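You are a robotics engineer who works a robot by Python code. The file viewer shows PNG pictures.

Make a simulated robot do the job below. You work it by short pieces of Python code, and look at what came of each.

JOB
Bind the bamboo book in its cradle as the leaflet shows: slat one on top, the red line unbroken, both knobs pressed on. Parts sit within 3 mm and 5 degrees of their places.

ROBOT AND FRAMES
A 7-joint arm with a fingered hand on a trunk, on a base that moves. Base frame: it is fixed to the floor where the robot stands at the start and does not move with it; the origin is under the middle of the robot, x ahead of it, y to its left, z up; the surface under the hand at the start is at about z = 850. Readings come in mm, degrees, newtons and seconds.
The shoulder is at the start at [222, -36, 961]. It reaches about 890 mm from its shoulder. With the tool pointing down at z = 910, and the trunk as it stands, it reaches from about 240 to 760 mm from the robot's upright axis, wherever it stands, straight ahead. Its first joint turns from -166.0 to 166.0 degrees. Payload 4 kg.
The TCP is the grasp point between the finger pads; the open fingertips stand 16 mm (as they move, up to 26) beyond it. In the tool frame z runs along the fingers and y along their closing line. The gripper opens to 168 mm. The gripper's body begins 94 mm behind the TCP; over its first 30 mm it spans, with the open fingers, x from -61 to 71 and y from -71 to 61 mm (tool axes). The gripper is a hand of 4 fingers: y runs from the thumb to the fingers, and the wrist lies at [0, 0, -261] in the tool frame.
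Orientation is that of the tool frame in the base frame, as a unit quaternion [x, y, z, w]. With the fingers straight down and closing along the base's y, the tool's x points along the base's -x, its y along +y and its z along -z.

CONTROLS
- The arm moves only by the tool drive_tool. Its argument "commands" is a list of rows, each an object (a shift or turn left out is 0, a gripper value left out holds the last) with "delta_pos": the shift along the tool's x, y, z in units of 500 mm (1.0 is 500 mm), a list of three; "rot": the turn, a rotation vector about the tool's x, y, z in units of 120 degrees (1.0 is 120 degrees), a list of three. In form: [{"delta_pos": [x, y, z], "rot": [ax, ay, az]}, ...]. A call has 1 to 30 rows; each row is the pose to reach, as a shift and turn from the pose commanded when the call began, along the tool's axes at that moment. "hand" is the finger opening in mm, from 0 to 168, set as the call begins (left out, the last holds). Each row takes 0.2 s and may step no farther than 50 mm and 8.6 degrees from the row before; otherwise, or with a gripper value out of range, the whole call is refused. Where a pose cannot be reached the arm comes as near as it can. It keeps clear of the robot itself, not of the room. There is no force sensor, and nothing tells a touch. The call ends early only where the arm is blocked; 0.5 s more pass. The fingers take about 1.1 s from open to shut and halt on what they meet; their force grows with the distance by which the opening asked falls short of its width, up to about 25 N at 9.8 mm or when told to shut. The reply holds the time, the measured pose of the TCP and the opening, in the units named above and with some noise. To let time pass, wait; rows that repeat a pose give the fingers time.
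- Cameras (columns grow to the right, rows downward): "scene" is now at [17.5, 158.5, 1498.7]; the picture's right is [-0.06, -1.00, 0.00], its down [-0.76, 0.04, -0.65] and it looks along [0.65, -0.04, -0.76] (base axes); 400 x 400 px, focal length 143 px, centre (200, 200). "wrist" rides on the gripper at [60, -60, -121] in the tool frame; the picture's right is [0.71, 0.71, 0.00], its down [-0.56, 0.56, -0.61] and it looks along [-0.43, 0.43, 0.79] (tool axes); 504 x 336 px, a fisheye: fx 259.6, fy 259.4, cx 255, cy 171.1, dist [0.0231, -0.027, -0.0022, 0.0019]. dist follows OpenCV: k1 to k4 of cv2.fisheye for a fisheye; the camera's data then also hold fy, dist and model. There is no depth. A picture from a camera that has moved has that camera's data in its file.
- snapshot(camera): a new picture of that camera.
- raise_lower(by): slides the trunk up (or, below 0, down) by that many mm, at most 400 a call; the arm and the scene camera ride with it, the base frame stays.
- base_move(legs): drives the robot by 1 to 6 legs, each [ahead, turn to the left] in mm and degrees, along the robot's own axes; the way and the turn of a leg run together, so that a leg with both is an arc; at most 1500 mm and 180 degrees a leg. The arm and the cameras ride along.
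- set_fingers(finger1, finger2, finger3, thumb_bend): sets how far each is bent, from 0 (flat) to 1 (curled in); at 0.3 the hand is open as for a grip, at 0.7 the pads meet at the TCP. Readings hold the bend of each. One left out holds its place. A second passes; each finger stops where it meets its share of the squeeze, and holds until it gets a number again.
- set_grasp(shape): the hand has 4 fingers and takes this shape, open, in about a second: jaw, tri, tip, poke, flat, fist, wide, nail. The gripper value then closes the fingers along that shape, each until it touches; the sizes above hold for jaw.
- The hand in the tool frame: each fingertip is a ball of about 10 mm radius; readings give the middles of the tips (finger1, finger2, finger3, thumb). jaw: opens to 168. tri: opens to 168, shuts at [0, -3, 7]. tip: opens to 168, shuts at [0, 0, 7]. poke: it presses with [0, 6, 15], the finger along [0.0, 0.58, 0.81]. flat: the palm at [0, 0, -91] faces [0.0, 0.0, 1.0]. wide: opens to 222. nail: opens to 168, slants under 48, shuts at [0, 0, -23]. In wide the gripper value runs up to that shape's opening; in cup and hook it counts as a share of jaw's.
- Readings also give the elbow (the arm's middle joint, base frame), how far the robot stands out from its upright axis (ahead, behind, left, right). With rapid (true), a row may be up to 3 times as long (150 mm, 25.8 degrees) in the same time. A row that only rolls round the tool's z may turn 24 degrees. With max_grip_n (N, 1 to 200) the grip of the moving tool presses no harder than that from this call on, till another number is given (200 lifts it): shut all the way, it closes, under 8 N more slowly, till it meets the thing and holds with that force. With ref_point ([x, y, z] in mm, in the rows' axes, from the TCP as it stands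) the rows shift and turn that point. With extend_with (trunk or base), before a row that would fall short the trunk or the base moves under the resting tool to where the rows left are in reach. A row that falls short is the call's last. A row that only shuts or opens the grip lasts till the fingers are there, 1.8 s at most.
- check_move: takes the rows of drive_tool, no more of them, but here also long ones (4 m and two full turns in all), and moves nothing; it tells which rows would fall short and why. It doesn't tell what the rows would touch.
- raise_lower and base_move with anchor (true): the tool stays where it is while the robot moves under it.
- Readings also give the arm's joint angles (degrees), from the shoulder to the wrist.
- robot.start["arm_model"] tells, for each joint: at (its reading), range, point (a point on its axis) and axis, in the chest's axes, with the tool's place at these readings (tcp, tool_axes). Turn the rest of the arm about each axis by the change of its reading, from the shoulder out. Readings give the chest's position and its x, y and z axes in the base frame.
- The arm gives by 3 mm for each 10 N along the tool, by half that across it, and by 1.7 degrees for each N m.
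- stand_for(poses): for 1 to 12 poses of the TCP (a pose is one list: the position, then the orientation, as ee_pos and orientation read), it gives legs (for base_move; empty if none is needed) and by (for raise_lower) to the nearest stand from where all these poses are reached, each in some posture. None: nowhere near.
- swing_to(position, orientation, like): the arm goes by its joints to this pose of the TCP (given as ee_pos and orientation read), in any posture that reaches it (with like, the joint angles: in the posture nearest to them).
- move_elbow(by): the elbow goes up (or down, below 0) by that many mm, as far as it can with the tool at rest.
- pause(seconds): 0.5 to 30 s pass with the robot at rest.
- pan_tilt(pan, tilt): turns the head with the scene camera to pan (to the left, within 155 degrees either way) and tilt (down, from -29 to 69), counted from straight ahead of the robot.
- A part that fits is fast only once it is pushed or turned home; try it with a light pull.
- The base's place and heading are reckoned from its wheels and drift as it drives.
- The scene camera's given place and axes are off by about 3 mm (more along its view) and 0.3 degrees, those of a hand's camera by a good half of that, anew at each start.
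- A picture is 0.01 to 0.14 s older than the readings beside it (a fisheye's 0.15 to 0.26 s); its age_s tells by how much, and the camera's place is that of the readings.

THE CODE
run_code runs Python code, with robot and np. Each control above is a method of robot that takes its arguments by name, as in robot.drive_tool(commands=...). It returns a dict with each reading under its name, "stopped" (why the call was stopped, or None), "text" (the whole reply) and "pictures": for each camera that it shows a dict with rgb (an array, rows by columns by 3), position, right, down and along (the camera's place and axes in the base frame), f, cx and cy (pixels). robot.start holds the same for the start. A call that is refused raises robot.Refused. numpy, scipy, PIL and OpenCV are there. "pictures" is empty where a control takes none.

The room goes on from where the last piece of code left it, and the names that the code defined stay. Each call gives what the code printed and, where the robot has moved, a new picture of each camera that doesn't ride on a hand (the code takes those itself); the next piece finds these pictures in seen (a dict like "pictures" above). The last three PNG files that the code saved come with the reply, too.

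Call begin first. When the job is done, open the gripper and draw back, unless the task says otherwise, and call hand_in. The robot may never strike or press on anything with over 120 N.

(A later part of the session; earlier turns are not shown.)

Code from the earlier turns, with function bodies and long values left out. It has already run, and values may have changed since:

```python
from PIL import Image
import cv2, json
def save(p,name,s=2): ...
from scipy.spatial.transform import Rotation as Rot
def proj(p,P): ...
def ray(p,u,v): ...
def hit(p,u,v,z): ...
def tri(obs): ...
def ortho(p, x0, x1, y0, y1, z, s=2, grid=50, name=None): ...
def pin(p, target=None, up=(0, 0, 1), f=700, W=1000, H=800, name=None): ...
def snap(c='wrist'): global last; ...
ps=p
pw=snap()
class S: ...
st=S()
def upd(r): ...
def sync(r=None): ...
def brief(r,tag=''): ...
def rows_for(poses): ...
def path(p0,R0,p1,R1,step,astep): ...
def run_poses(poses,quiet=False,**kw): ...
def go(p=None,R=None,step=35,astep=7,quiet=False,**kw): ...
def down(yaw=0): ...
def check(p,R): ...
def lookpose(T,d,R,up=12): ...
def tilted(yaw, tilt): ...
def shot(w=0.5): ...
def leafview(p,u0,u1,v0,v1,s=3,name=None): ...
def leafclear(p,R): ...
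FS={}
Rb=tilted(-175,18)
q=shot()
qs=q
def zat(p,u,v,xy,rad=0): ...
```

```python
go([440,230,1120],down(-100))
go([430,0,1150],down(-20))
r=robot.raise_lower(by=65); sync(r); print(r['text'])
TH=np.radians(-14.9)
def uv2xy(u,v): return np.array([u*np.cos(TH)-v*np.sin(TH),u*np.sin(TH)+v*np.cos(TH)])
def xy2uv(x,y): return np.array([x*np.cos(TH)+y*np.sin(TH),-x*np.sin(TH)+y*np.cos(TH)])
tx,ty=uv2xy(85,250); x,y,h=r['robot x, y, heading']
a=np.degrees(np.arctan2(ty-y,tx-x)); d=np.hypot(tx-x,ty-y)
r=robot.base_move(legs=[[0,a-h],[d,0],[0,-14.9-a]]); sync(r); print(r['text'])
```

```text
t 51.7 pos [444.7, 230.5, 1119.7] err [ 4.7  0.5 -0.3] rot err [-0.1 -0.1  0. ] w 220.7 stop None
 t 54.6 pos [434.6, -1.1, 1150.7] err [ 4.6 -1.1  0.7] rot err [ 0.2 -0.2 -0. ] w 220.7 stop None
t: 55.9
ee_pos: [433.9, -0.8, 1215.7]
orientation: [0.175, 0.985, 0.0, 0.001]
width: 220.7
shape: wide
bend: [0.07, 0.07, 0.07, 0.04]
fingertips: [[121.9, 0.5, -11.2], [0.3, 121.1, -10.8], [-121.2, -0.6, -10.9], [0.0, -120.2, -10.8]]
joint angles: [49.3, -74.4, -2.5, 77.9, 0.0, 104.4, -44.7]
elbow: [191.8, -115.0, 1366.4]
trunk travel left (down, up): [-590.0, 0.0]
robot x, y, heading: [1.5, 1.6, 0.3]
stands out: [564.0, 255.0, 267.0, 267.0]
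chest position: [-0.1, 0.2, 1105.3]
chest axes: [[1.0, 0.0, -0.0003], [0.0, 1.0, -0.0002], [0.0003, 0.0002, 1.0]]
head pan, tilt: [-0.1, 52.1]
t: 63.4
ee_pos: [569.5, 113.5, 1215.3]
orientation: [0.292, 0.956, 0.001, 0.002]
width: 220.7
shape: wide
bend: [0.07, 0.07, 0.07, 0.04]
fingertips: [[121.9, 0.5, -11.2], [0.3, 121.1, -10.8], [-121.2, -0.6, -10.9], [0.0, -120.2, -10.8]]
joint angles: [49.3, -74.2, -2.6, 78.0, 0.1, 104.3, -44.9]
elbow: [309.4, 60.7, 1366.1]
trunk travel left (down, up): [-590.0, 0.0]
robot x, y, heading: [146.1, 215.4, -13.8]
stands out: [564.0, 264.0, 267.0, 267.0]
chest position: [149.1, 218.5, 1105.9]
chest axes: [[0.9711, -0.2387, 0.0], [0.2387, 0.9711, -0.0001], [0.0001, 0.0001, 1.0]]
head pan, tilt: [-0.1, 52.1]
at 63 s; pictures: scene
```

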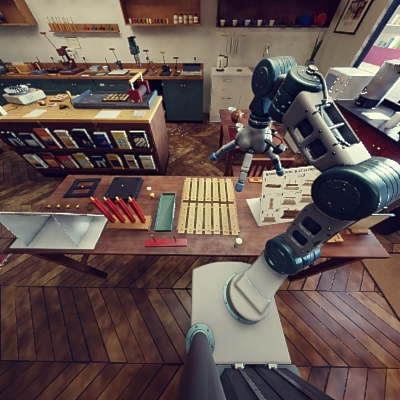

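```python
def T3(u,v,z): return np.array([*uv2xy(u,v),z])
def toT(P): P=np.asarray(P,float); return np.array([*xy2uv(P[0],P[1]),P[2]])
def tdown(yaw=0): return down(np.degrees(TH)+yaw)
def orthoT(p,u0,u1,v0,v1,z,s=3,grid=50,name=None):
    H=int((u1-u0)*s);W=int((v1-v0)*s)
    U,V=np.meshgrid(u1-np.arange(H)/s,v1-np.arange(W)/s,indexing='ij')
    X,Y=uv2xy(U,V)
    uv=proj(p,np.stack([X,Y,np.full_like(X,z)],-1)).astype(np.float32)
    im=cv2.remap(p['rgb'],uv[...,0],uv[...,1],cv2.INTER_CUBIC)
    if grid:
        for x in np.arange(np.ceil(u0/grid)*grid,u1,grid):
            r=int(round((u1-x)*s)); cv2.putText(im,str(int(x)),(2,r+4),0,0.4,(0,255,255),1)
            for y in np.arange(np.ceil(v0/grid)*grid,v1,grid):
                c=int(round((v1-y)*s)); cv2.drawMarker(im,(c,r),(0,255,255),cv2.MARKER_CROSS,5,1)
        for y in np.arange(np.ceil(v0/grid)*grid,v1,grid):
            c=int(round((v1-y)*s)); cv2.putText(im,str(int(y)),(c-12,12),0,0.4,(0,255,255),1)
    if name: Image.fromarray(im).save(name)
    return im
def shot(w=0.5):
    if w: r=robot.pause(seconds=w); upd(r)
    r=robot.snapshot(camera='wrist'); p=dict(r['pictures']['wrist'])
    p['tcp']=st.mp.copy(); p['R']=st.mR; p['joints']=st.r['joint angles']; p['reply']={k:v for k,v in r.items() if k!='pictures'}
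    return p
V=[]
for (u,v,z,yaw) in [(560,330,1100,-45),(560,380,1020,-45),(640,400,1020,-90),(660,380,1010,-135)]:
    go(T3(u,v,z),tdown(yaw)); V.append(shot())
print(V[-1]['reply'])
orthoT(V[0],400,900,150,600,866,s=2,name='a.png'); orthoT(V[1],400,900,150,600,866,s=2,name='b.png'); orthoT(V[3],400,900,150,600,866,s=2,name='c.png');
```

```text
t 65.0 pos [624.2, 178.2, 1102.7] err [-1.8  3.3  2.7] rot err [ 0.1  0.2 -0.2] w 220.7 stop None
 t 66.6 pos [639.8, 223.2, 1020.7] err [ 0.9 -0.   0.7] rot err [ 0.1  0.2 -0.2] w 220.7 stop None
 t 68.9 pos [721.0, 222.5, 1022.4] err [-0.3  0.5  2.4] rot err [-0.1 -0.1 -0.4] w 220.7 stop None
 t 71.2 pos [736.4, 198.2, 1010.3] err [0.9 0.7 0.3] rot err [-0.1  0.3 -0.2] w 220.7 stop None
{'stopped': None, 'text': 'taken', 'taken': ''}
at 72 s; pictures: scene, a.png, b.png, c.png
```

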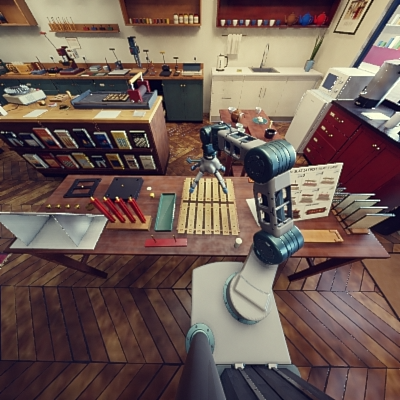

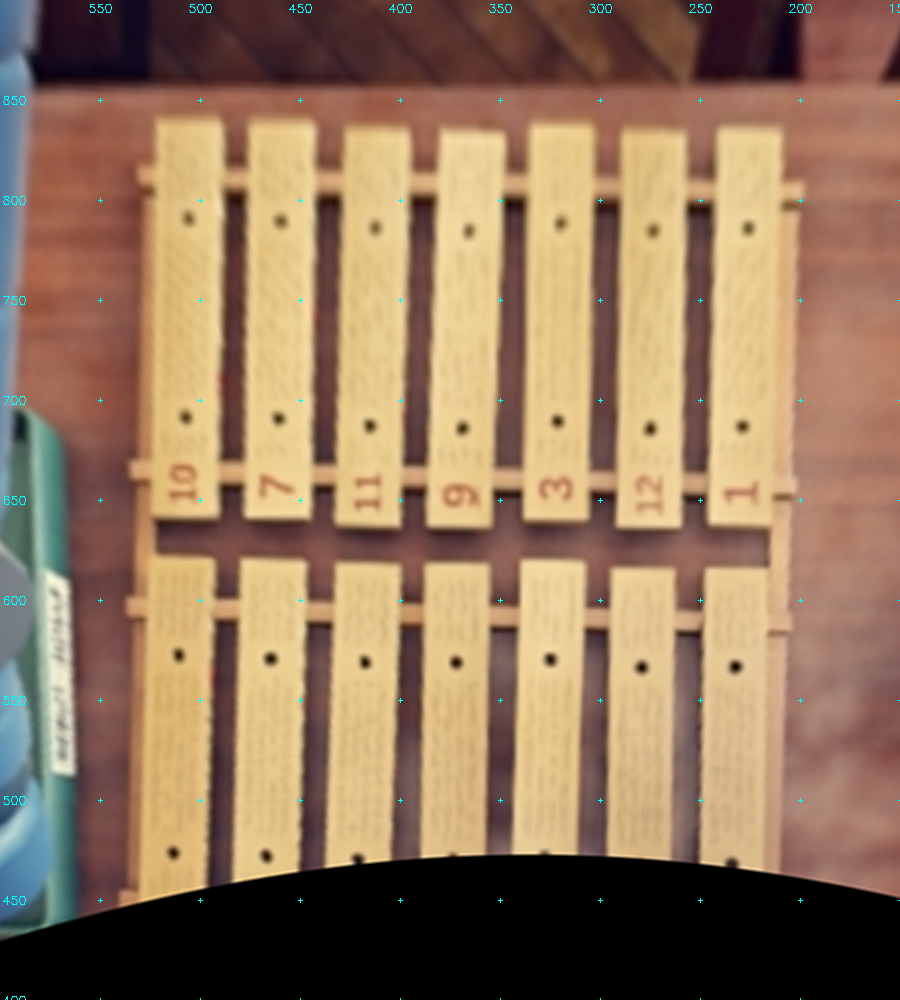

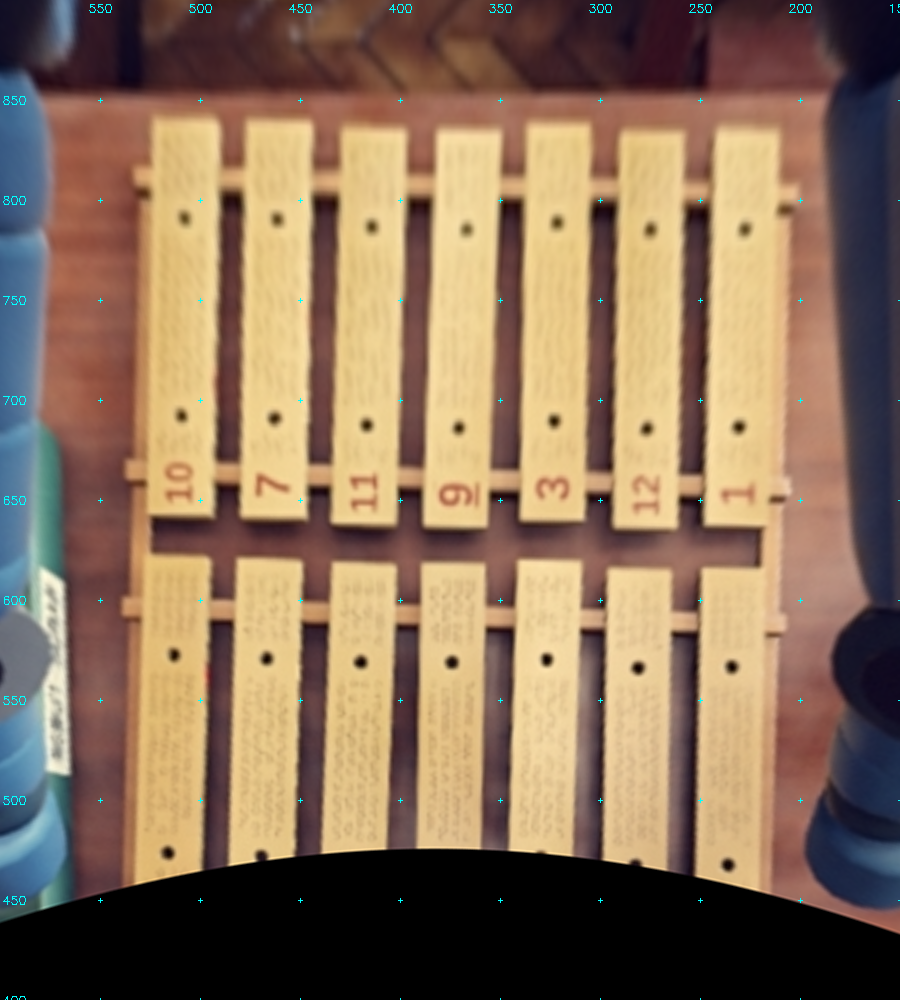

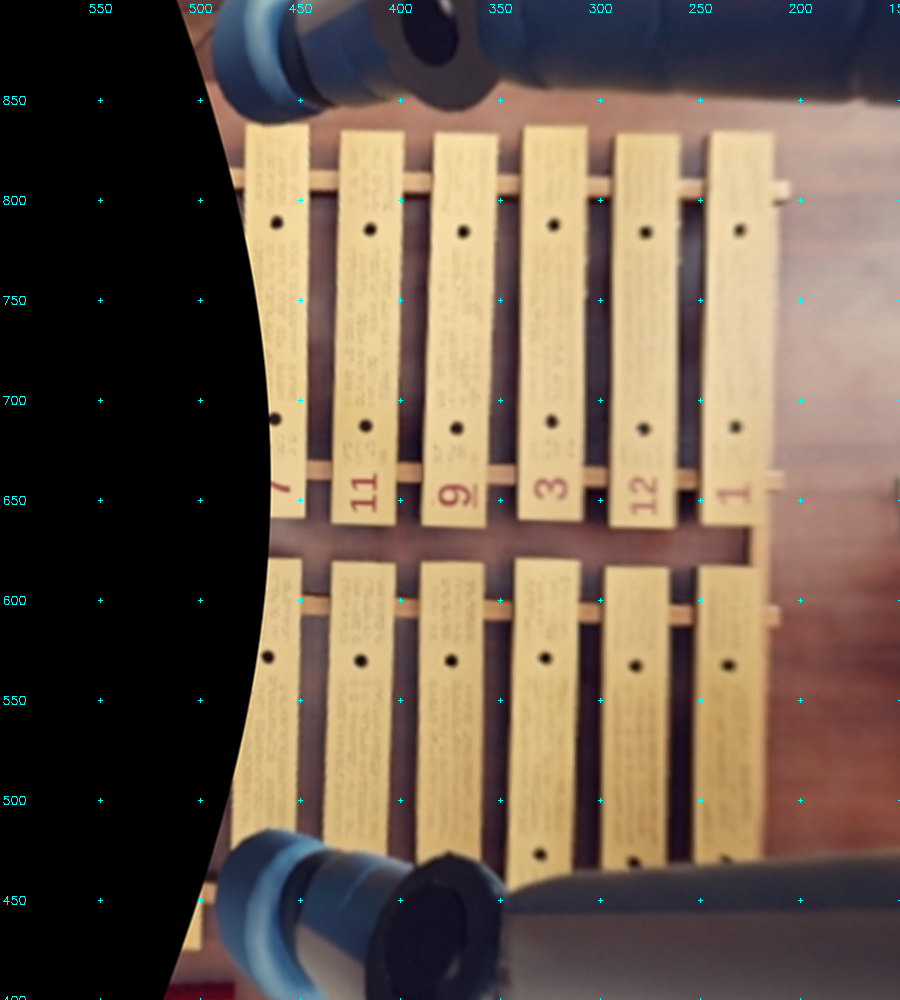

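```python
for (u,v,z,yaw) in [(600,380,1000,-180),(520,380,1000,-135),(480,370,1000,-90),(470,360,1000,-45),(500,340,1000,0),(560,340,1000,45),(640,350,990,0)]:
    go(T3(u,v,z),tdown(yaw),quiet=True); V.append(shot()); print(st.r['joint angles'],np.round(st.mp-st.p,1))
slat_uv={10:[(692,509),(791,508)],7:[(691,463),(790,461)],11:[(687,417),(786,414)],9:[(686,371),(785,367)],3:[(689,323),(788,322)],12:[(686,277),(785,275)],1:[(686,231),(785,228)],
 4:[(474,516),(573,513)],13:[(472,469),(571,467)],8:[(470,423),(569,420)],5:[(470,375),(569,374)],6:[(472,329),(571,327)],2:[(467,283),(566,281)],14:[(468,236),(567,234)]}
def patch(p,C,half=8,s=4,ax=None):
    g=np.arange(-half*s,half*s+1)/s
    a,b=np.meshgrid(g,g,indexing='ij')
    e1,e2=(np.array([1,0,0.]),np.array([0,1,0.])) if ax is None else ax
    P=C+a[...,None]*e1+b[...,None]*e2
    uv=proj(p,P).astype(np.float32)
    if uv[...,0].min()<1 or uv[...,1].min()<1 or uv[...,0].max()>502 or uv[...,1].max()>334: return None
    return cv2.remap(p['rgb'].astype(np.float32),uv[...,0],uv[...,1],cv2.INTER_LINEAR),P,a,b
def hole(p,C,ax=None,search=6,chk=True):
    C=np.array(C,float)
    for it in range(3):
        o=patch(p,C,half=(search+2 if it==0 else 7),ax=ax)
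        if o is None: return None
        im,P,a,b=o; g=im[...,:2].mean(-1); rr=np.hypot(a,b)
        if it==0:
            gs=cv2.GaussianBlur(g,(0,0),4); gs[rr>search]=1e9; i=np.unravel_index(gs.argmin(),gs.shape); C=P[i]; continue
        ring=(rr>5.5)&(rr<7); bg=np.median(g[ring]); lo=g[rr<3].min()
        col=np.median(im[ring],0)
        if chk and (bg-lo<0.25*bg or col[0]<col[2]*1.15 or col[1]<col[0]*0.72 or np.percentile(g[ring],5)<0.8*bg): return None
        w=np.clip((bg-g)-0.25*(bg-lo),0,None)*(rr<5.5)
        C=(P*w[...,None]).sum((0,1))/w.sum()
    return proj(p,C)
keys=[(k,i) for k in slat_uv for i in (0,1)]
X0=np.array([T3(*slat_uv[k][i],866) for k,i in keys])
obs=[]
for vi,p in enumerate(V):
    n_=0
    for j,X in enumerate(X0):
        h=hole(p,X)
        if h is not None: obs.append((vi,j,h)); n_+=1
    print(vi,n_)
# nominal camera in tool frame
for p in V[:4]:
    print(np.round(p['R'].inv().apply(p['position']-p['tcp']),2),np.round(p['R'].inv().apply(p['right']),4),np.round(p['R'].inv().apply(p['along']),4))
```

```text
[34.9, -68.7, 16.9, 97.7, -0.4, 65.5, 125.3] [-0.3  1.1  0.1]
[39.0, -81.2, 6.1, 112.0, -0.1, 61.6, 88.4] [ 1.6 -1.4 -1.4]
[40.3, -87.0, -0.2, 119.1, 0.1, 61.0, 47.8] [-0.2  0.5  0.6]
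[41.0, -87.7, -2.6, 122.0, 0.0, 60.6, 2.9] [-0.1  0.1  0.2]
[42.3, -82.4, -0.1, 119.1, 0.0, 61.1, -48.8] [0.1 0.9 0.2]
[44.2, -77.8, 10.5, 105.8, 0.0, 63.8, -100.3] [ 0.3 -1.6  1.1]
[35.5, -63.1, 21.3, 92.9, 0.6, 65.7, -61.8] [ 2.1 -1.   1.3]
0 22
1 22
2 20
3 17
4 17
5 17
6 19
7 25
8 22
9 19
10 18
[  59.59  -61.01 -120.12] [7.073e-01 7.068e-01 5.000e-04] [-0.4349  0.4346  0.7886]
[  59.91  -60.95 -121.32] [ 0.7064  0.7077 -0.0013] [-0.4339  0.4348  0.7892]
[  60.17  -60.86 -119.65] [0.7089 0.7052 0.0013] [-0.4351  0.4358  0.7879]
[  60.04  -60.79 -118.56] [ 0.7069  0.7073 -0.0028] [-0.4333  0.4361  0.7887]
at 88 s; pictures: scene
```

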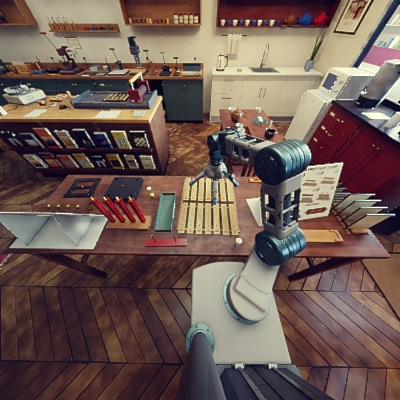

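```python
for i in range(6):
    q=shot(0.5); print(q['tcp'],np.round(q['R'].as_quat(),4),q['position'],q['along'],q['joints'])
from scipy.optimize import least_squares
def camfix(p,c):
    # c: 3 shift (camera axes), 3 rot (deg, camera axes)
    M=np.stack([p['right'],p['down'],p['along']],1); U_,_,Vt=np.linalg.svd(M); M=U_@Vt
    M2=M@Rot.from_rotvec(np.radians(c[3:6])).as_matrix()
    q=dict(p); q['position']=p['position']+M@c[:3]; q['right'],q['down'],q['along']=M2.T
    return q
def res(x,pv=False):
    c=x[:6]; X=x[6:6+84].reshape(-1,3); out=[]
    Q=[camfix(p,c+(x[90+6*i:96+6*i] if pv else 0)) for i,p in enumerate(V)]
    for vi in range(len(V)):
        js=[o[1] for o in obs if o[0]==vi]; hs=np.array([o[2] for o in obs if o[0]==vi])
        out.append((proj(Q[vi],X[js])-hs).ravel()/0.15)
    if pv: out.append((x[90:].reshape(-1,6)/np.array([.5,.5,.5,.1,.1,.1])).ravel())
    out.append(c/np.array([3,3,3,.3,.3,.3]))
    return np.concatenate(out)
s1=least_squares(res,np.r_[np.zeros(6),X0.ravel()],loss='soft_l1'); print(np.round(s1.x[:6],2),np.sqrt(np.mean(res(s1.x)**2))*.15)
s2=least_squares(res,np.r_[s1.x,np.zeros(6*len(V))],args=(True,),loss='soft_l1'); print(np.round(s2.x[:6],2),np.sqrt(np.mean(res(s2.x,True)[:2*len(obs)]**2))*.15)
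print(np.round(s2.x[90:].reshape(-1,6),2))
XH=s2.x[6:90].reshape(-1,3)
for j in range(0,28,2): print(keys[j][0],np.round(toT(XH[j]),1),np.round(toT(XH[j+1]),1),round(np.linalg.norm(XH[j]-XH[j+1]),2))
```

```text
[710.7 172.7 991.3] [ 0.1299  0.9915 -0.002   0.001 ] [ 635.6  131.6 1111.2] [ 0.5333  0.3057 -0.7887] [35.6, -63.1, 21.3, 92.9, 0.6, 65.7, -61.8]
[710.7 172.8 991.3] [ 0.1299  0.9915 -0.002   0.001 ] [ 635.6  131.7 1111.2] [ 0.5333  0.3058 -0.7887] [35.5, -63.1, 21.3, 92.9, 0.6, 65.7, -61.8]
[710.7 172.7 991.3] [ 0.1299  0.9915 -0.002   0.001 ] [ 635.6  131.7 1111.2] [ 0.5333  0.3057 -0.7887] [35.5, -63.1, 21.3, 92.9, 0.6, 65.7, -61.8]
[710.7 172.8 991.3] [ 0.1299  0.9915 -0.002   0.001 ] [ 635.6  131.7 1111.2] [ 0.5333  0.3057 -0.7887] [35.5, -63.1, 21.3, 92.9, 0.6, 65.7, -61.8]
[710.7 172.7 991.3] [ 0.1299  0.9915 -0.002   0.001 ] [ 635.6  131.7 1111.2] [ 0.5333  0.3057 -0.7887] [35.5, -63.1, 21.3, 92.9, 0.6, 65.7, -61.8]
[710.6 172.7 991.3] [ 0.1299  0.9915 -0.002   0.001 ] [ 635.6  131.7 1111.2] [ 0.5333  0.3057 -0.7887] [35.5, -63.1, 21.3, 92.9, 0.6, 65.7, -61.8]
[ -1.14 -11.8   11.73  -0.14   0.37   0.16] 0.3782549099678796
[ 0.26 -1.29 -0.88 -0.    0.13  0.05] 0.06708821202260244
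[[ 0.57  0.09  0.32 -0.04  0.07  0.02]
 [-0.18 -0.2   1.11 -0.02  0.01 -0.13]
 [ 0.38  0.18 -0.07  0.1  -0.01  0.14]
 [-0.13  0.88 -1.16  0.02 -0.11  0.03]
 [-0.03 -0.13  0.18 -0.01 -0.07  0.01]
 [ 0.25 -0.42 -0.06 -0.02 -0.01  0.05]
 [-0.2   0.05  0.15 -0.06 -0.   -0.03]
 [-0.25 -0.31 -0.22 -0.02  0.07 -0.06]
 [-0.15 -0.13 -0.1   0.07  0.03 -0.13]
 [ 0.22  0.78  0.32 -0.01  0.1  -0.  ]
 [-0.25 -0.19 -0.98  0.02 -0.09  0.1 ]]
10 [692.7 511.5 862.8] [792.7 510.2 862.9] 99.96
7 [691.8 464.5 862.6] [791.5 463.4 863. ] 99.7
11 [688.1 418.2 862.9] [788.  415.8 863. ] 99.92
9 [686.8 371.7 863. ] [786.7 368.3 862.9] 99.98
3 [690.1 323.8 863.3] [790.2 322.3 862.9] 100.16
12 [686.3 277.2 863.4] [786.2 275.7 863.3] 99.85
1 [687.4 230.6 863.2] [787.1 228.  863.1] 99.76
4 [472.4 517.4 863. ] [572.2 514.6 863.1] 99.85
13 [470.8 470.3 863.1] [570.5 468.  863. ] 99.7
8 [468.9 423.9 863. ] [568.6 420.7 863. ] 99.75
5 [468.9 376.1 863.2] [568.6 374.8 863.1] 99.75
6 [470.5 329.9 863.3] [570.1 327.1 863.3] 99.68
2 [466.4 282.4 863.5] [566.  281.2 863.4] 99.59
14 [466.9 236.  863.6] [566.4 234.2 863.4] 99.61
at 91 s; pictures: scene
```

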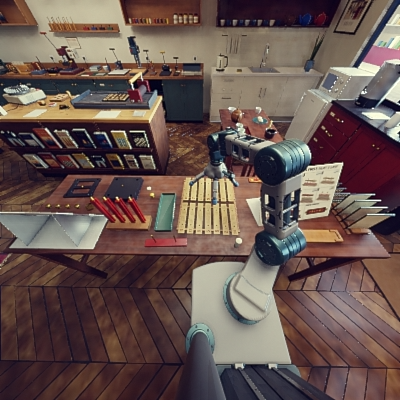

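```python
CF=s2.x[:6].copy()
SL={keys[j][0]:(XH[j].copy(),XH[j+1].copy()) for j in range(0,28,2)}
def grip(w,**kw):
    r=robot.drive_tool(commands=[{}],hand=w,**kw); upd(r); return r
go(T3(520,370,1020),tdown(0))
r=robot.set_grasp(shape='nail'); upd(r); print(r['width'],r['bend'],r['fingertips'])
ims=[]
for w in (70,48,40,32,15,0):
    r=grip(w); print(w,r['width'],r['bend'],r['fingertips']); q=shot(0.5); ims.append(q['rgb'])
im=np.vstack([np.hstack(ims[0:2]),np.hstack(ims[2:4]),np.hstack(ims[4:6])]); Image.fromarray(im).resize((1512,1512),Image.LANCZOS).save('a.png')
```

```text
t 91.9 pos [599.6, 225.4, 1020.3] err [1.9 1.5 0.3] rot err [-0.3 -0.4 -0.2] w 220.7 stop None
167.5 [0.05, 0.29, 0.05, 0.29] [[124.0, -0.4, -12.6], [0.0, 94.5, 5.7], [-124.3, 0.1, -13.1], [0.1, -93.7, 6.3]]
70 70.4 [0.05, 0.54, 0.05, 0.52] [[124.0, -0.4, -12.6], [0.5, 43.6, 5.2], [-123.6, -0.2, -11.6], [0.0, -43.6, 4.9]]
48 47.6 [0.05, 0.64, 0.05, 0.45] [[124.8, -0.7, -13.2], [0.0, 32.5, -23.1], [-124.3, -0.3, -11.0], [0.3, -32.6, -21.9]]
40 39.7 [0.05, 0.68, 0.05, 0.45] [[124.8, -0.7, -13.2], [-0.3, 29.8, -24.4], [-123.9, -0.5, -12.4], [0.1, -29.5, -22.3]]
32 32.0 [0.06, 0.71, 0.06, 0.45] [[122.5, 0.3, -12.1], [0.1, 24.6, -25.8], [-122.3, 0.3, -11.9], [-0.4, -25.4, -23.8]]
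15 16.4 [0.06, 0.75, 0.07, 0.52] [[121.7, 0.4, -10.8], [-0.3, 17.1, -26.8], [-121.8, 0.2, -10.5], [0.3, -17.4, -24.8]]
0 0.2 [0.08, 0.79, 0.07, 0.6] [[119.8, -0.3, -9.0], [0.2, 7.2, -24.8], [-120.8, -0.2, -10.3], [-0.2, -6.0, -24.8]]
at 104 s; pictures: scene, a.png
```

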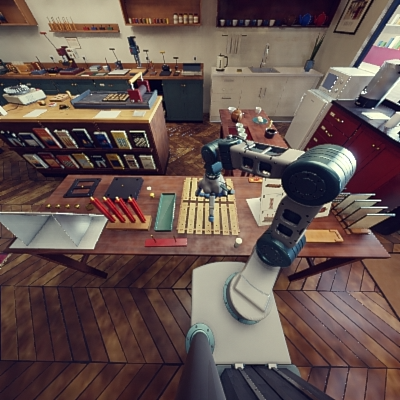

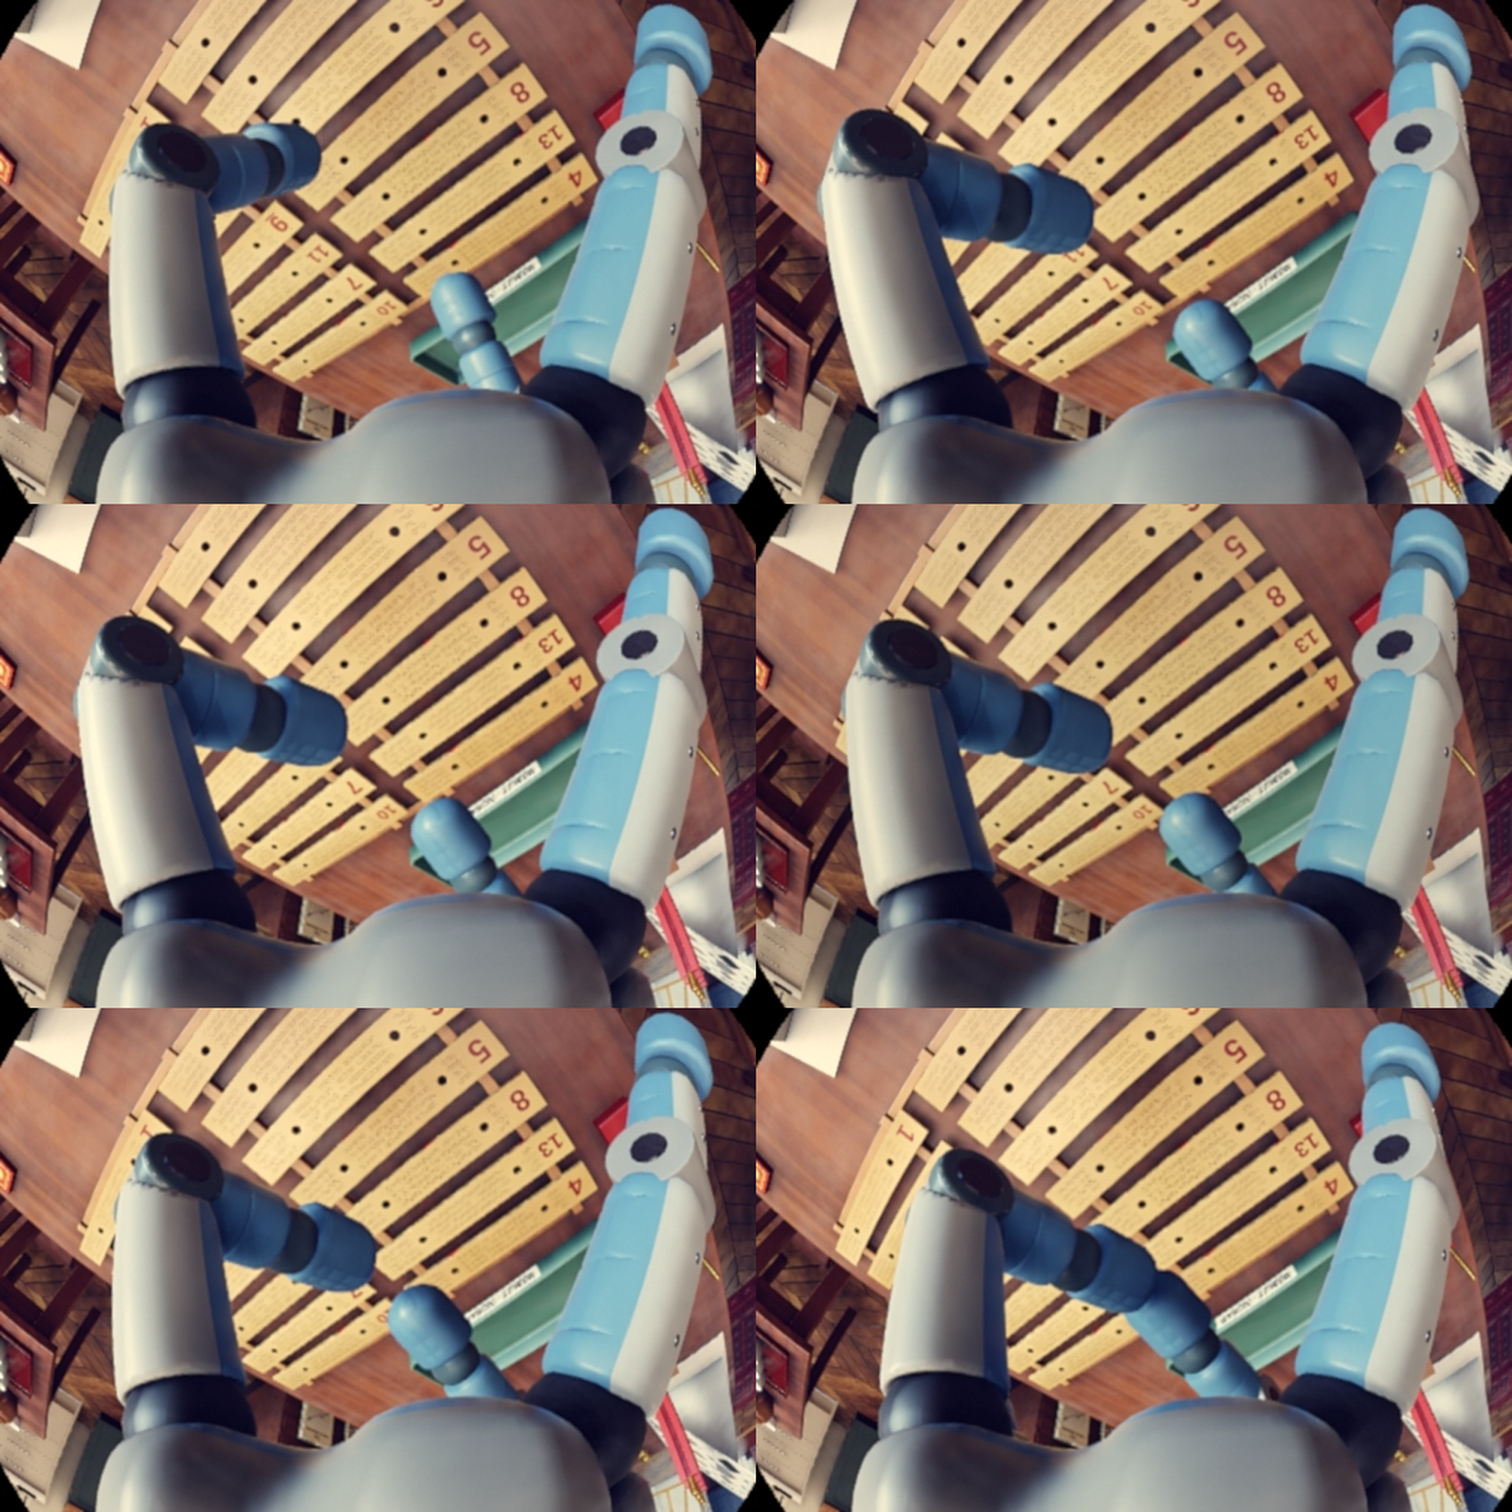

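```python
r=robot.set_grasp(shape='wide'); upd(r)
def fshot(w=0.5): return camfix(shot(w),CF)
go(T3(480,520,1130),tdown(45)); b1=fshot()
save(b1,'w.png'); orthoT(b1,250,900,450,1100,845,s=1.6,name='a.png');
```

```text
t 106.9 pos [600.6, 380.5, 1129.2] err [ 3.   1.4 -0.8] rot err [-0.2  0.2  0.2] w 219.4 stop None
at 107 s; pictures: scene, w.png, a.png
```

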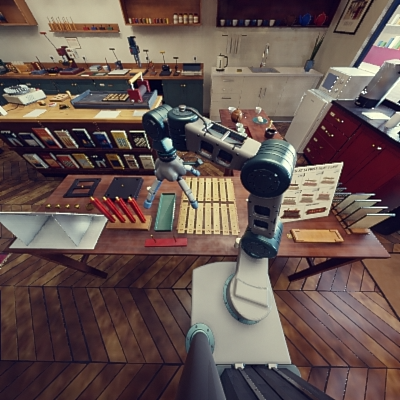

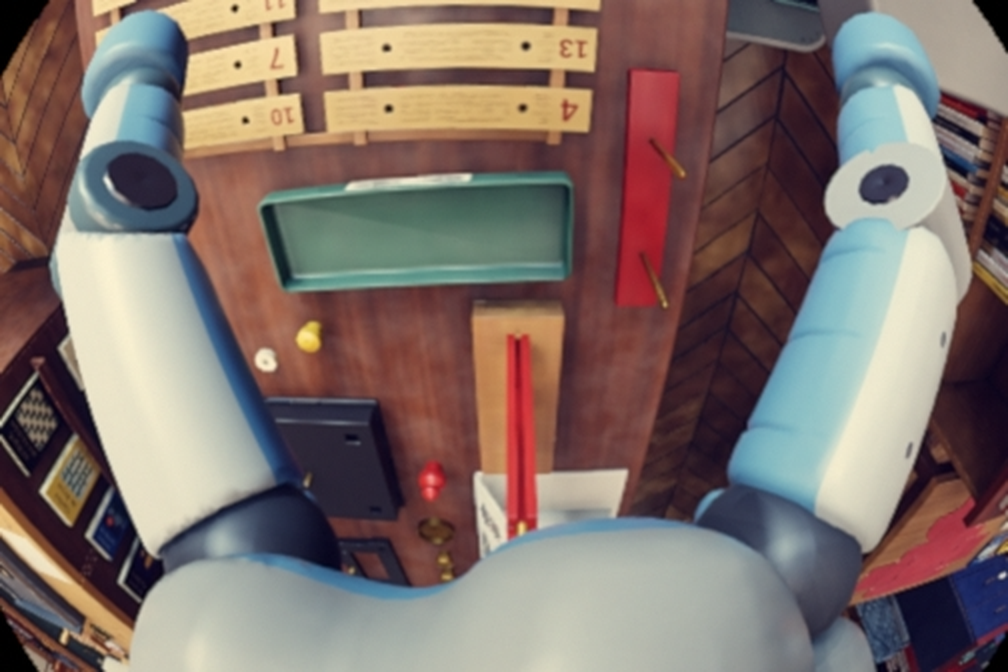

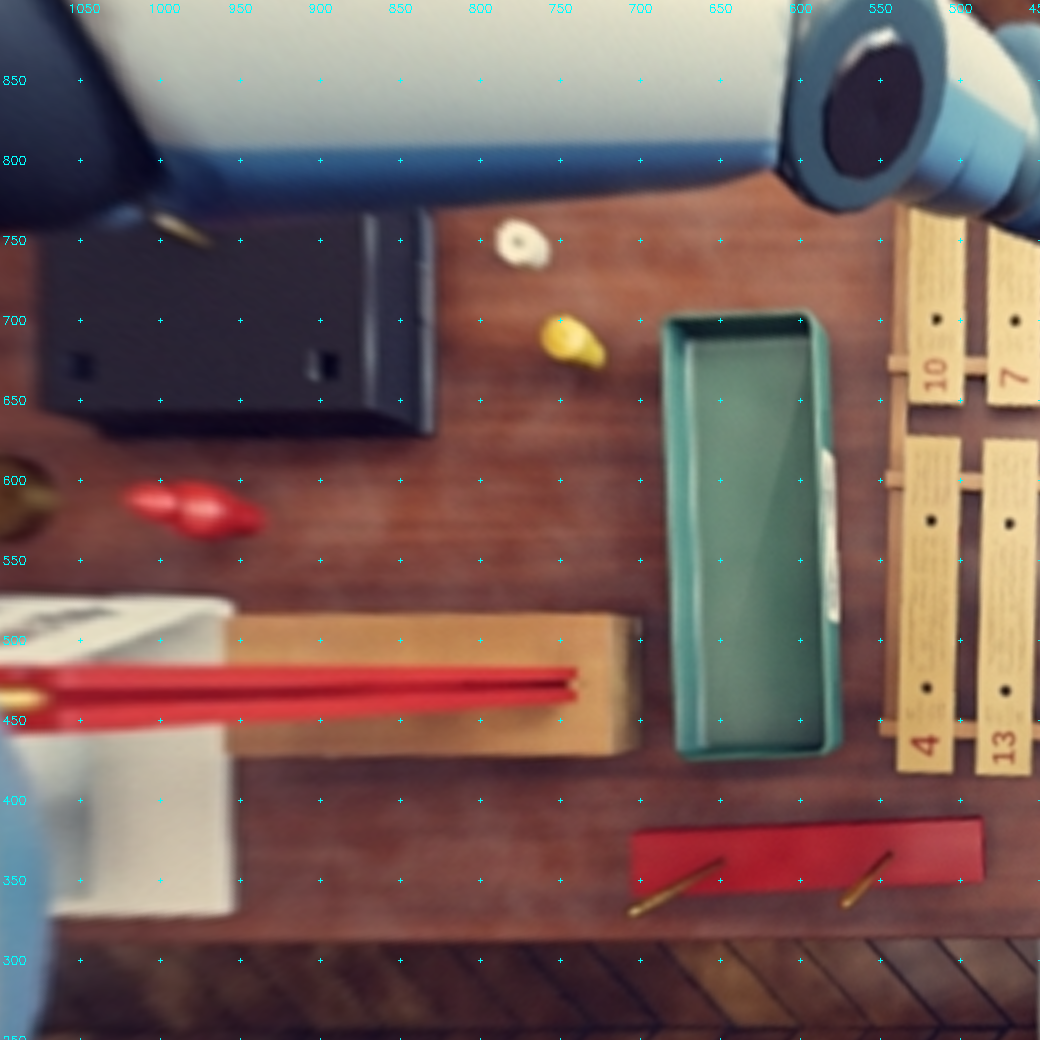

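```python
B=[]
for (u,v,z,yaw) in [(370,540,1010,45),(370,570,1000,-45),(390,570,1000,-135)]:
    go(T3(u,v,z),tdown(yaw),quiet=True); B.append(fshot()); print(st.r['joint angles'],np.round(st.mp-st.p,1))
for i,b in enumerate(B): save(b,f'b{i}.png')
```

```text
[17.8, -96.4, 7.6, 107.3, 0.3, 65.2, -55.5] [0.1 1.5 2. ]
[18.6, -97.4, 14.5, 100.6, 0.0, 64.9, 34.9] [ 1.8 -0.7  2.4]
[20.6, -96.3, 16.5, 97.6, -0.1, 65.8, 121.9] [0.7 0.4 0.2]
at 116 s; pictures: scene, b0.png, b1.png, b2.png
```

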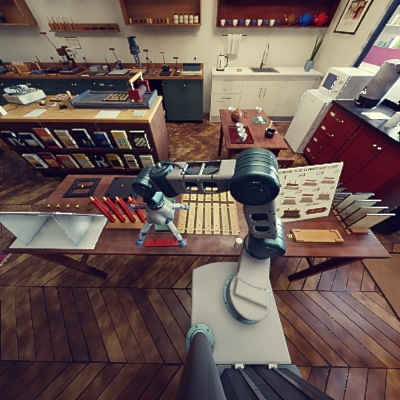

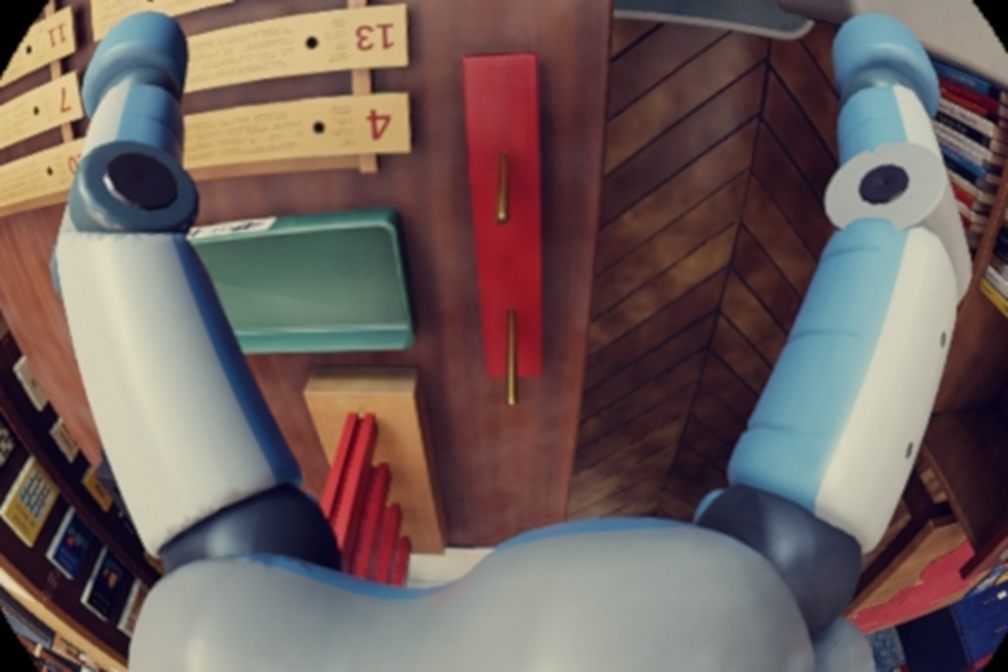

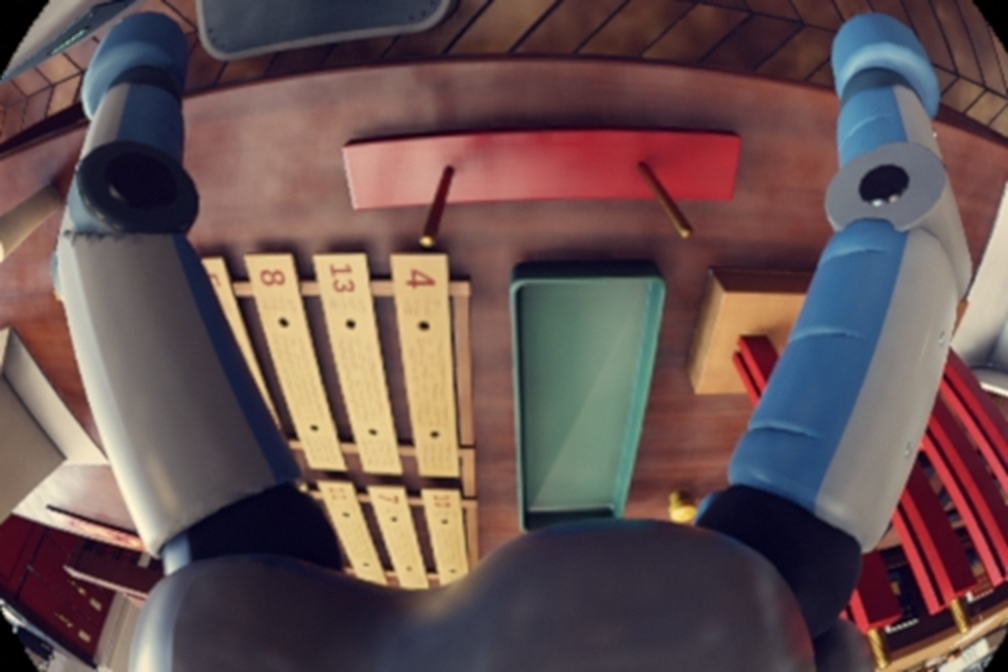

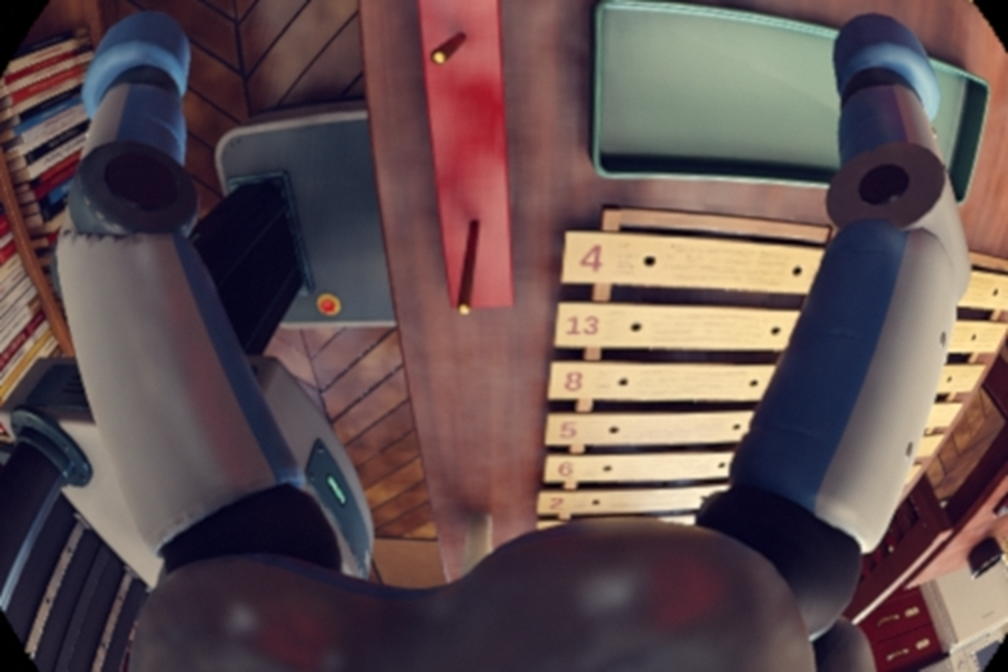

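```python
def T2(obs):
    X,e=tri([(p,(u-0.5)/2,(v-0.5)/2) for p,u,v in obs]); print(np.round(toT(X),1),e); return X
tipR=T2([(B[0],502,217),(B[1],427,241),(B[2],464,309)])
tipL=T2([(B[0],513,401),(B[1],687,235),(B[2],439,56)])
T2([(B[0],503,158),(B[1],449,170),(B[2],474,224)]);T2([(B[0],510,313),(B[1],643,166),(B[2],461,38)])
print('corners')
T2([(B[0],463,57),(B[1],354,209),(B[2],513,305)]);T2([(B[0],536,55),(B[1],343,147),(B[2],450,307)])
T2([(B[0],487,376),(B[1],732,199)]);T2([(B[0],542,375),(B[1],740,136)])
def crop(p,u0,u1,v0,v1,s=8,name=None):
    im=cv2.resize(p['rgb'][v0:v1,u0:u1],None,fx=s,fy=s,interpolation=cv2.INTER_CUBIC)
    if name: Image.fromarray(im).save(name)
    return im
crop(B[1],160,380,50,150,6,'a.png');
```

```text
[372.6 537.7 945.5] [[-1.4, 0.2], [-1.2, 0.6], [-1.7, -1.1]]
[368.3 637.4 944.2] [[-1.3, 0.3], [-0.9, -0.4], [-1.9, -0.5]]
[372.5 538.3 864.9] [[-0.3, -0.3], [-0.4, 0.8], [-1.0, -0.6]]
[368.7 637.8 864.6] [[-0.2, -0.2], [-0.8, 0.9], [-1.4, -1.0]]
corners
[393.  484.4 863.2] [[-1.5, -0.0], [-0.5, 0.5], [-1.5, -0.7]]
[356.4 483.7 864.8] [[-0.7, 0.1], [-0.5, 0.1], [-0.6, -0.3]]
[384.6 694.3 860. ] [[-0.0, 0.0], [-0.0, -0.0]]
[346.6 690.3 863.6] [[-0.0, 0.0], [-0.0, -0.0]]
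at 116 s; pictures: a.png
```

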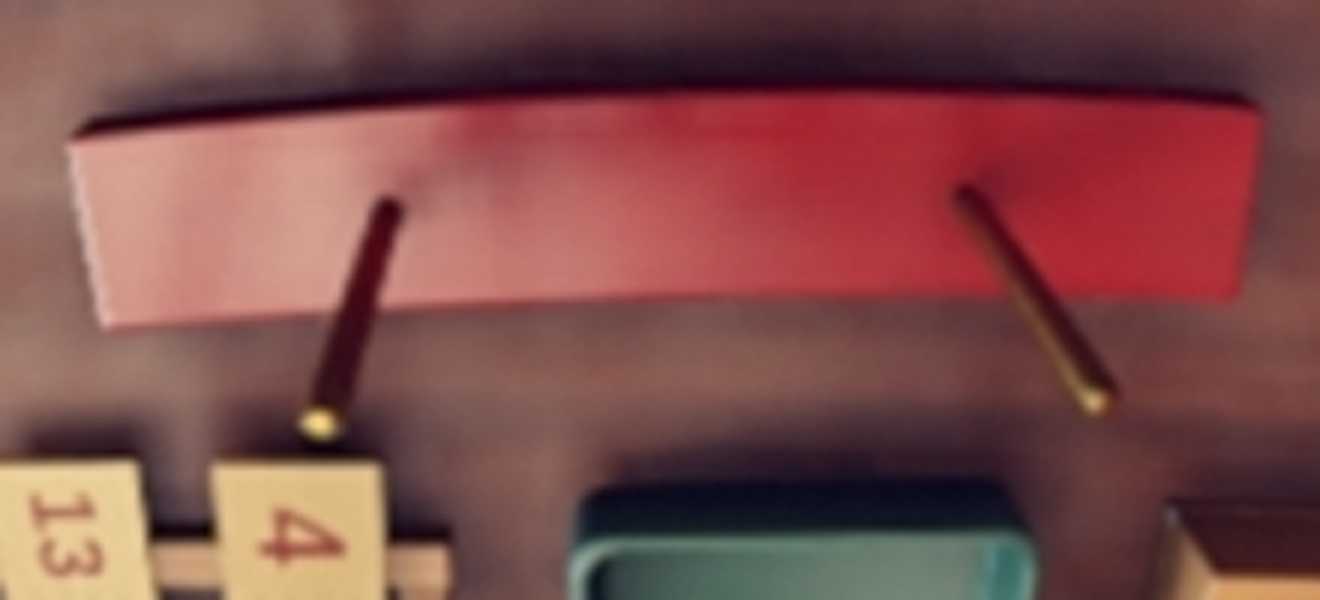

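```python
go(T3(400,400,1050),tdown(-100),quiet=True); go(T3(400,100,1050),tdown(-135),quiet=True)
Cc=[]
for (u,v,z,yaw) in [(385,-130,1000,-135),(380,-185,990,-45),(385,-220,990,45)]:
    go(T3(u,v,z),tdown(yaw),quiet=True); Cc.append(fshot()); print(st.r['joint angles'],np.round(st.mp-st.p,1),st.r['chest position'])
for i,b in enumerate(Cc): save(b,f'b{i}.png')
```

```text
[94.6, -52.4, 5.1, 112.9, 0.1, 62.3, 3.9] [-0.3 -0.7  0.4] [149.0, 218.4, 1105.6]
[103.3, -56.7, 16.9, 99.7, 0.2, 63.6, -90.5] [0.1 1.1 0.3] [148.8, 218.2, 1106.8]
[129.6, -84.0, 39.5, 64.8, 0.3, 75.7, -172.6] [0.8 2.9 0.3] [148.8, 218.7, 1108.2]
at 130 s; pictures: scene, b0.png, b1.png, b2.png
```

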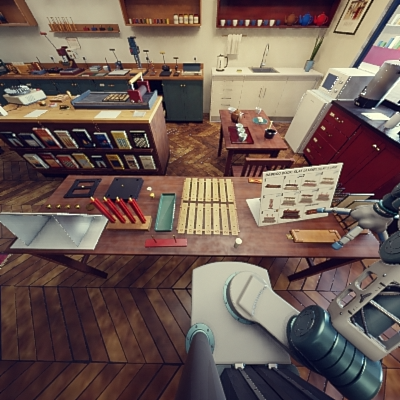

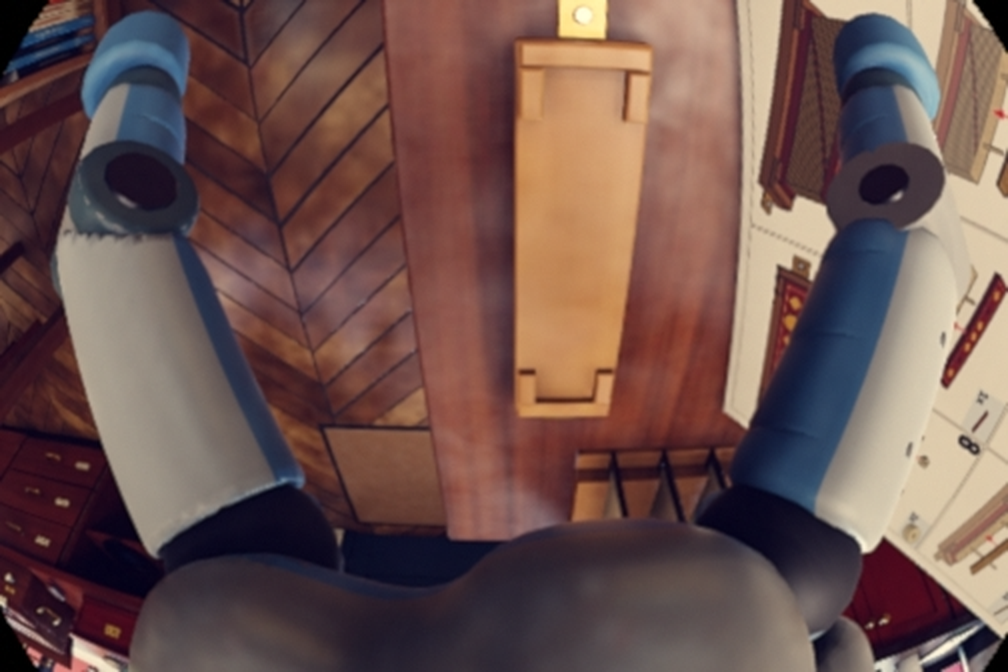

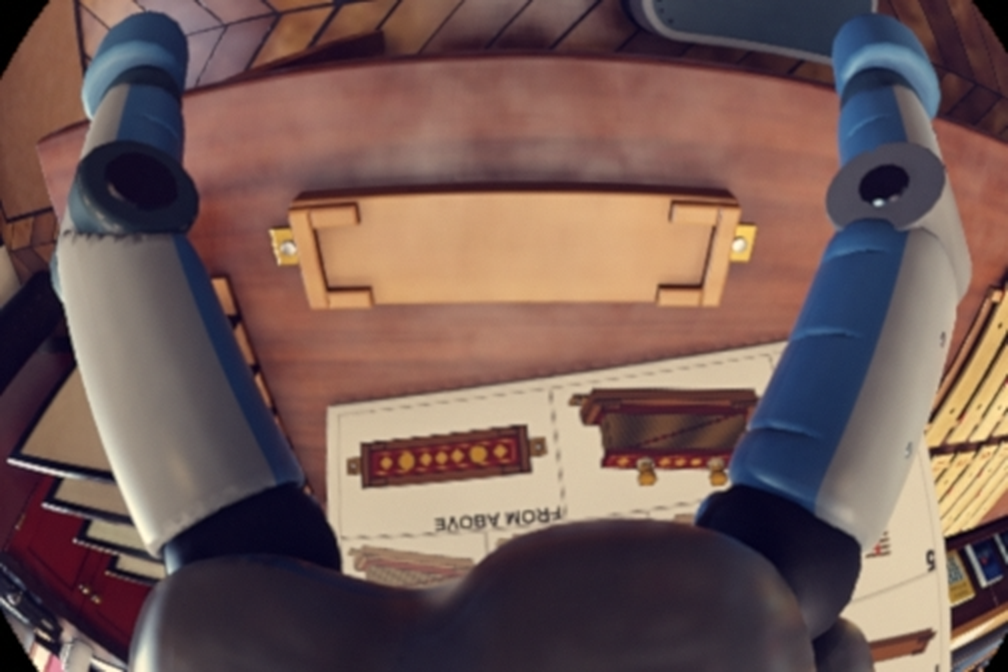

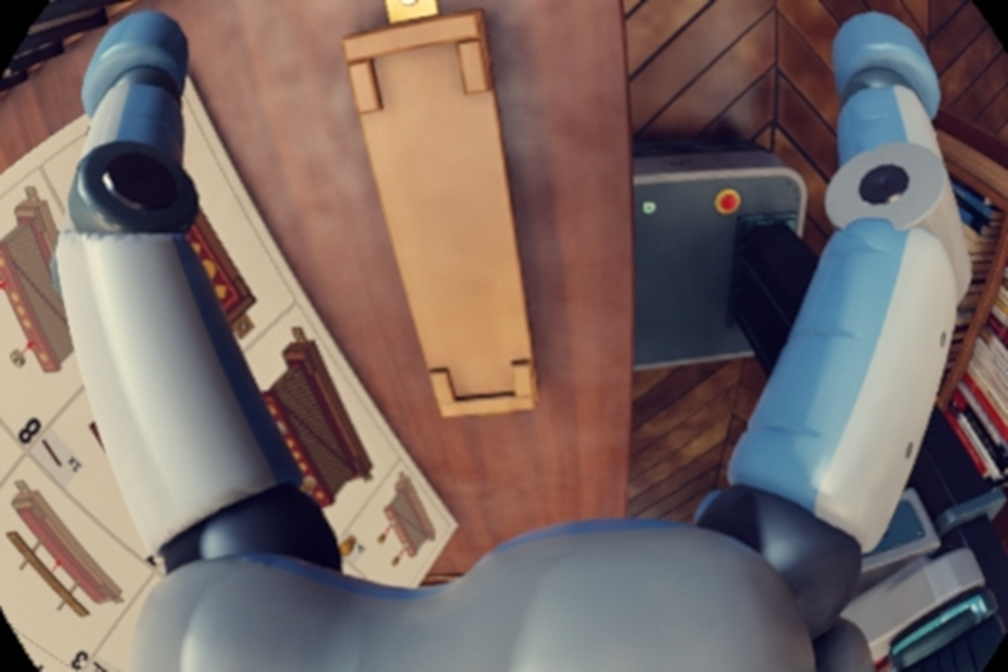

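```python
print(np.degrees((st.mR*st.R.inv()).as_rotvec())); sync()
go(T3(385,-190,1000),tdown(-45))
print('outer top corners'); 
T2([(Cc[0],517,42),(Cc[1],741,206),(Cc[2],535,409)]);T2([(Cc[0],653,46),(Cc[1],720,305),(Cc[2],443,417)])
T2([(Cc[0],519,416),(Cc[1],289,209),(Cc[2],483,10)]);T2([(Cc[0],608,416),(Cc[1],311,308),(Cc[2],344,38)])
print('screws'); T2([(Cc[0],583,15),(Cc[1],740,243)])
ims=[orthoT(c,340,440,-330,-50,872,s=4,grid=20) for c in Cc]
Image.fromarray(np.vstack(ims)).save('a.png')
```

```text
[-0.02978084  0.11075689 -7.25535544]
 t 132.7 pos [322.8, -282.2, 999.8] err [-0.4  0.4 -0.2] rot err [ 0.3 -0.2  0.3] w 219.4 stop None
outer top corners
[387.9 -63.8 873.6] [[0.1, 0.3], [0.7, 0.2], [0.0, -0.4]]
[450.  -62.3 872.8] [[-0.6, 0.2], [0.4, -0.2], [-0.6, 0.0]]
[ 388.7 -298.5  872.8] [[-1.3, -0.1], [-0.4, -0.5], [-2.7, 0.8]]
[ 450.5 -298.3  873.6] [[-1.0, -0.1], [0.1, -0.2], [-1.8, 0.4]]
screws
[419.5 -50.1 853.7] [[-0.3, -0.2], [-0.2, 0.3]]
at 133 s; pictures: scene, a.png
```

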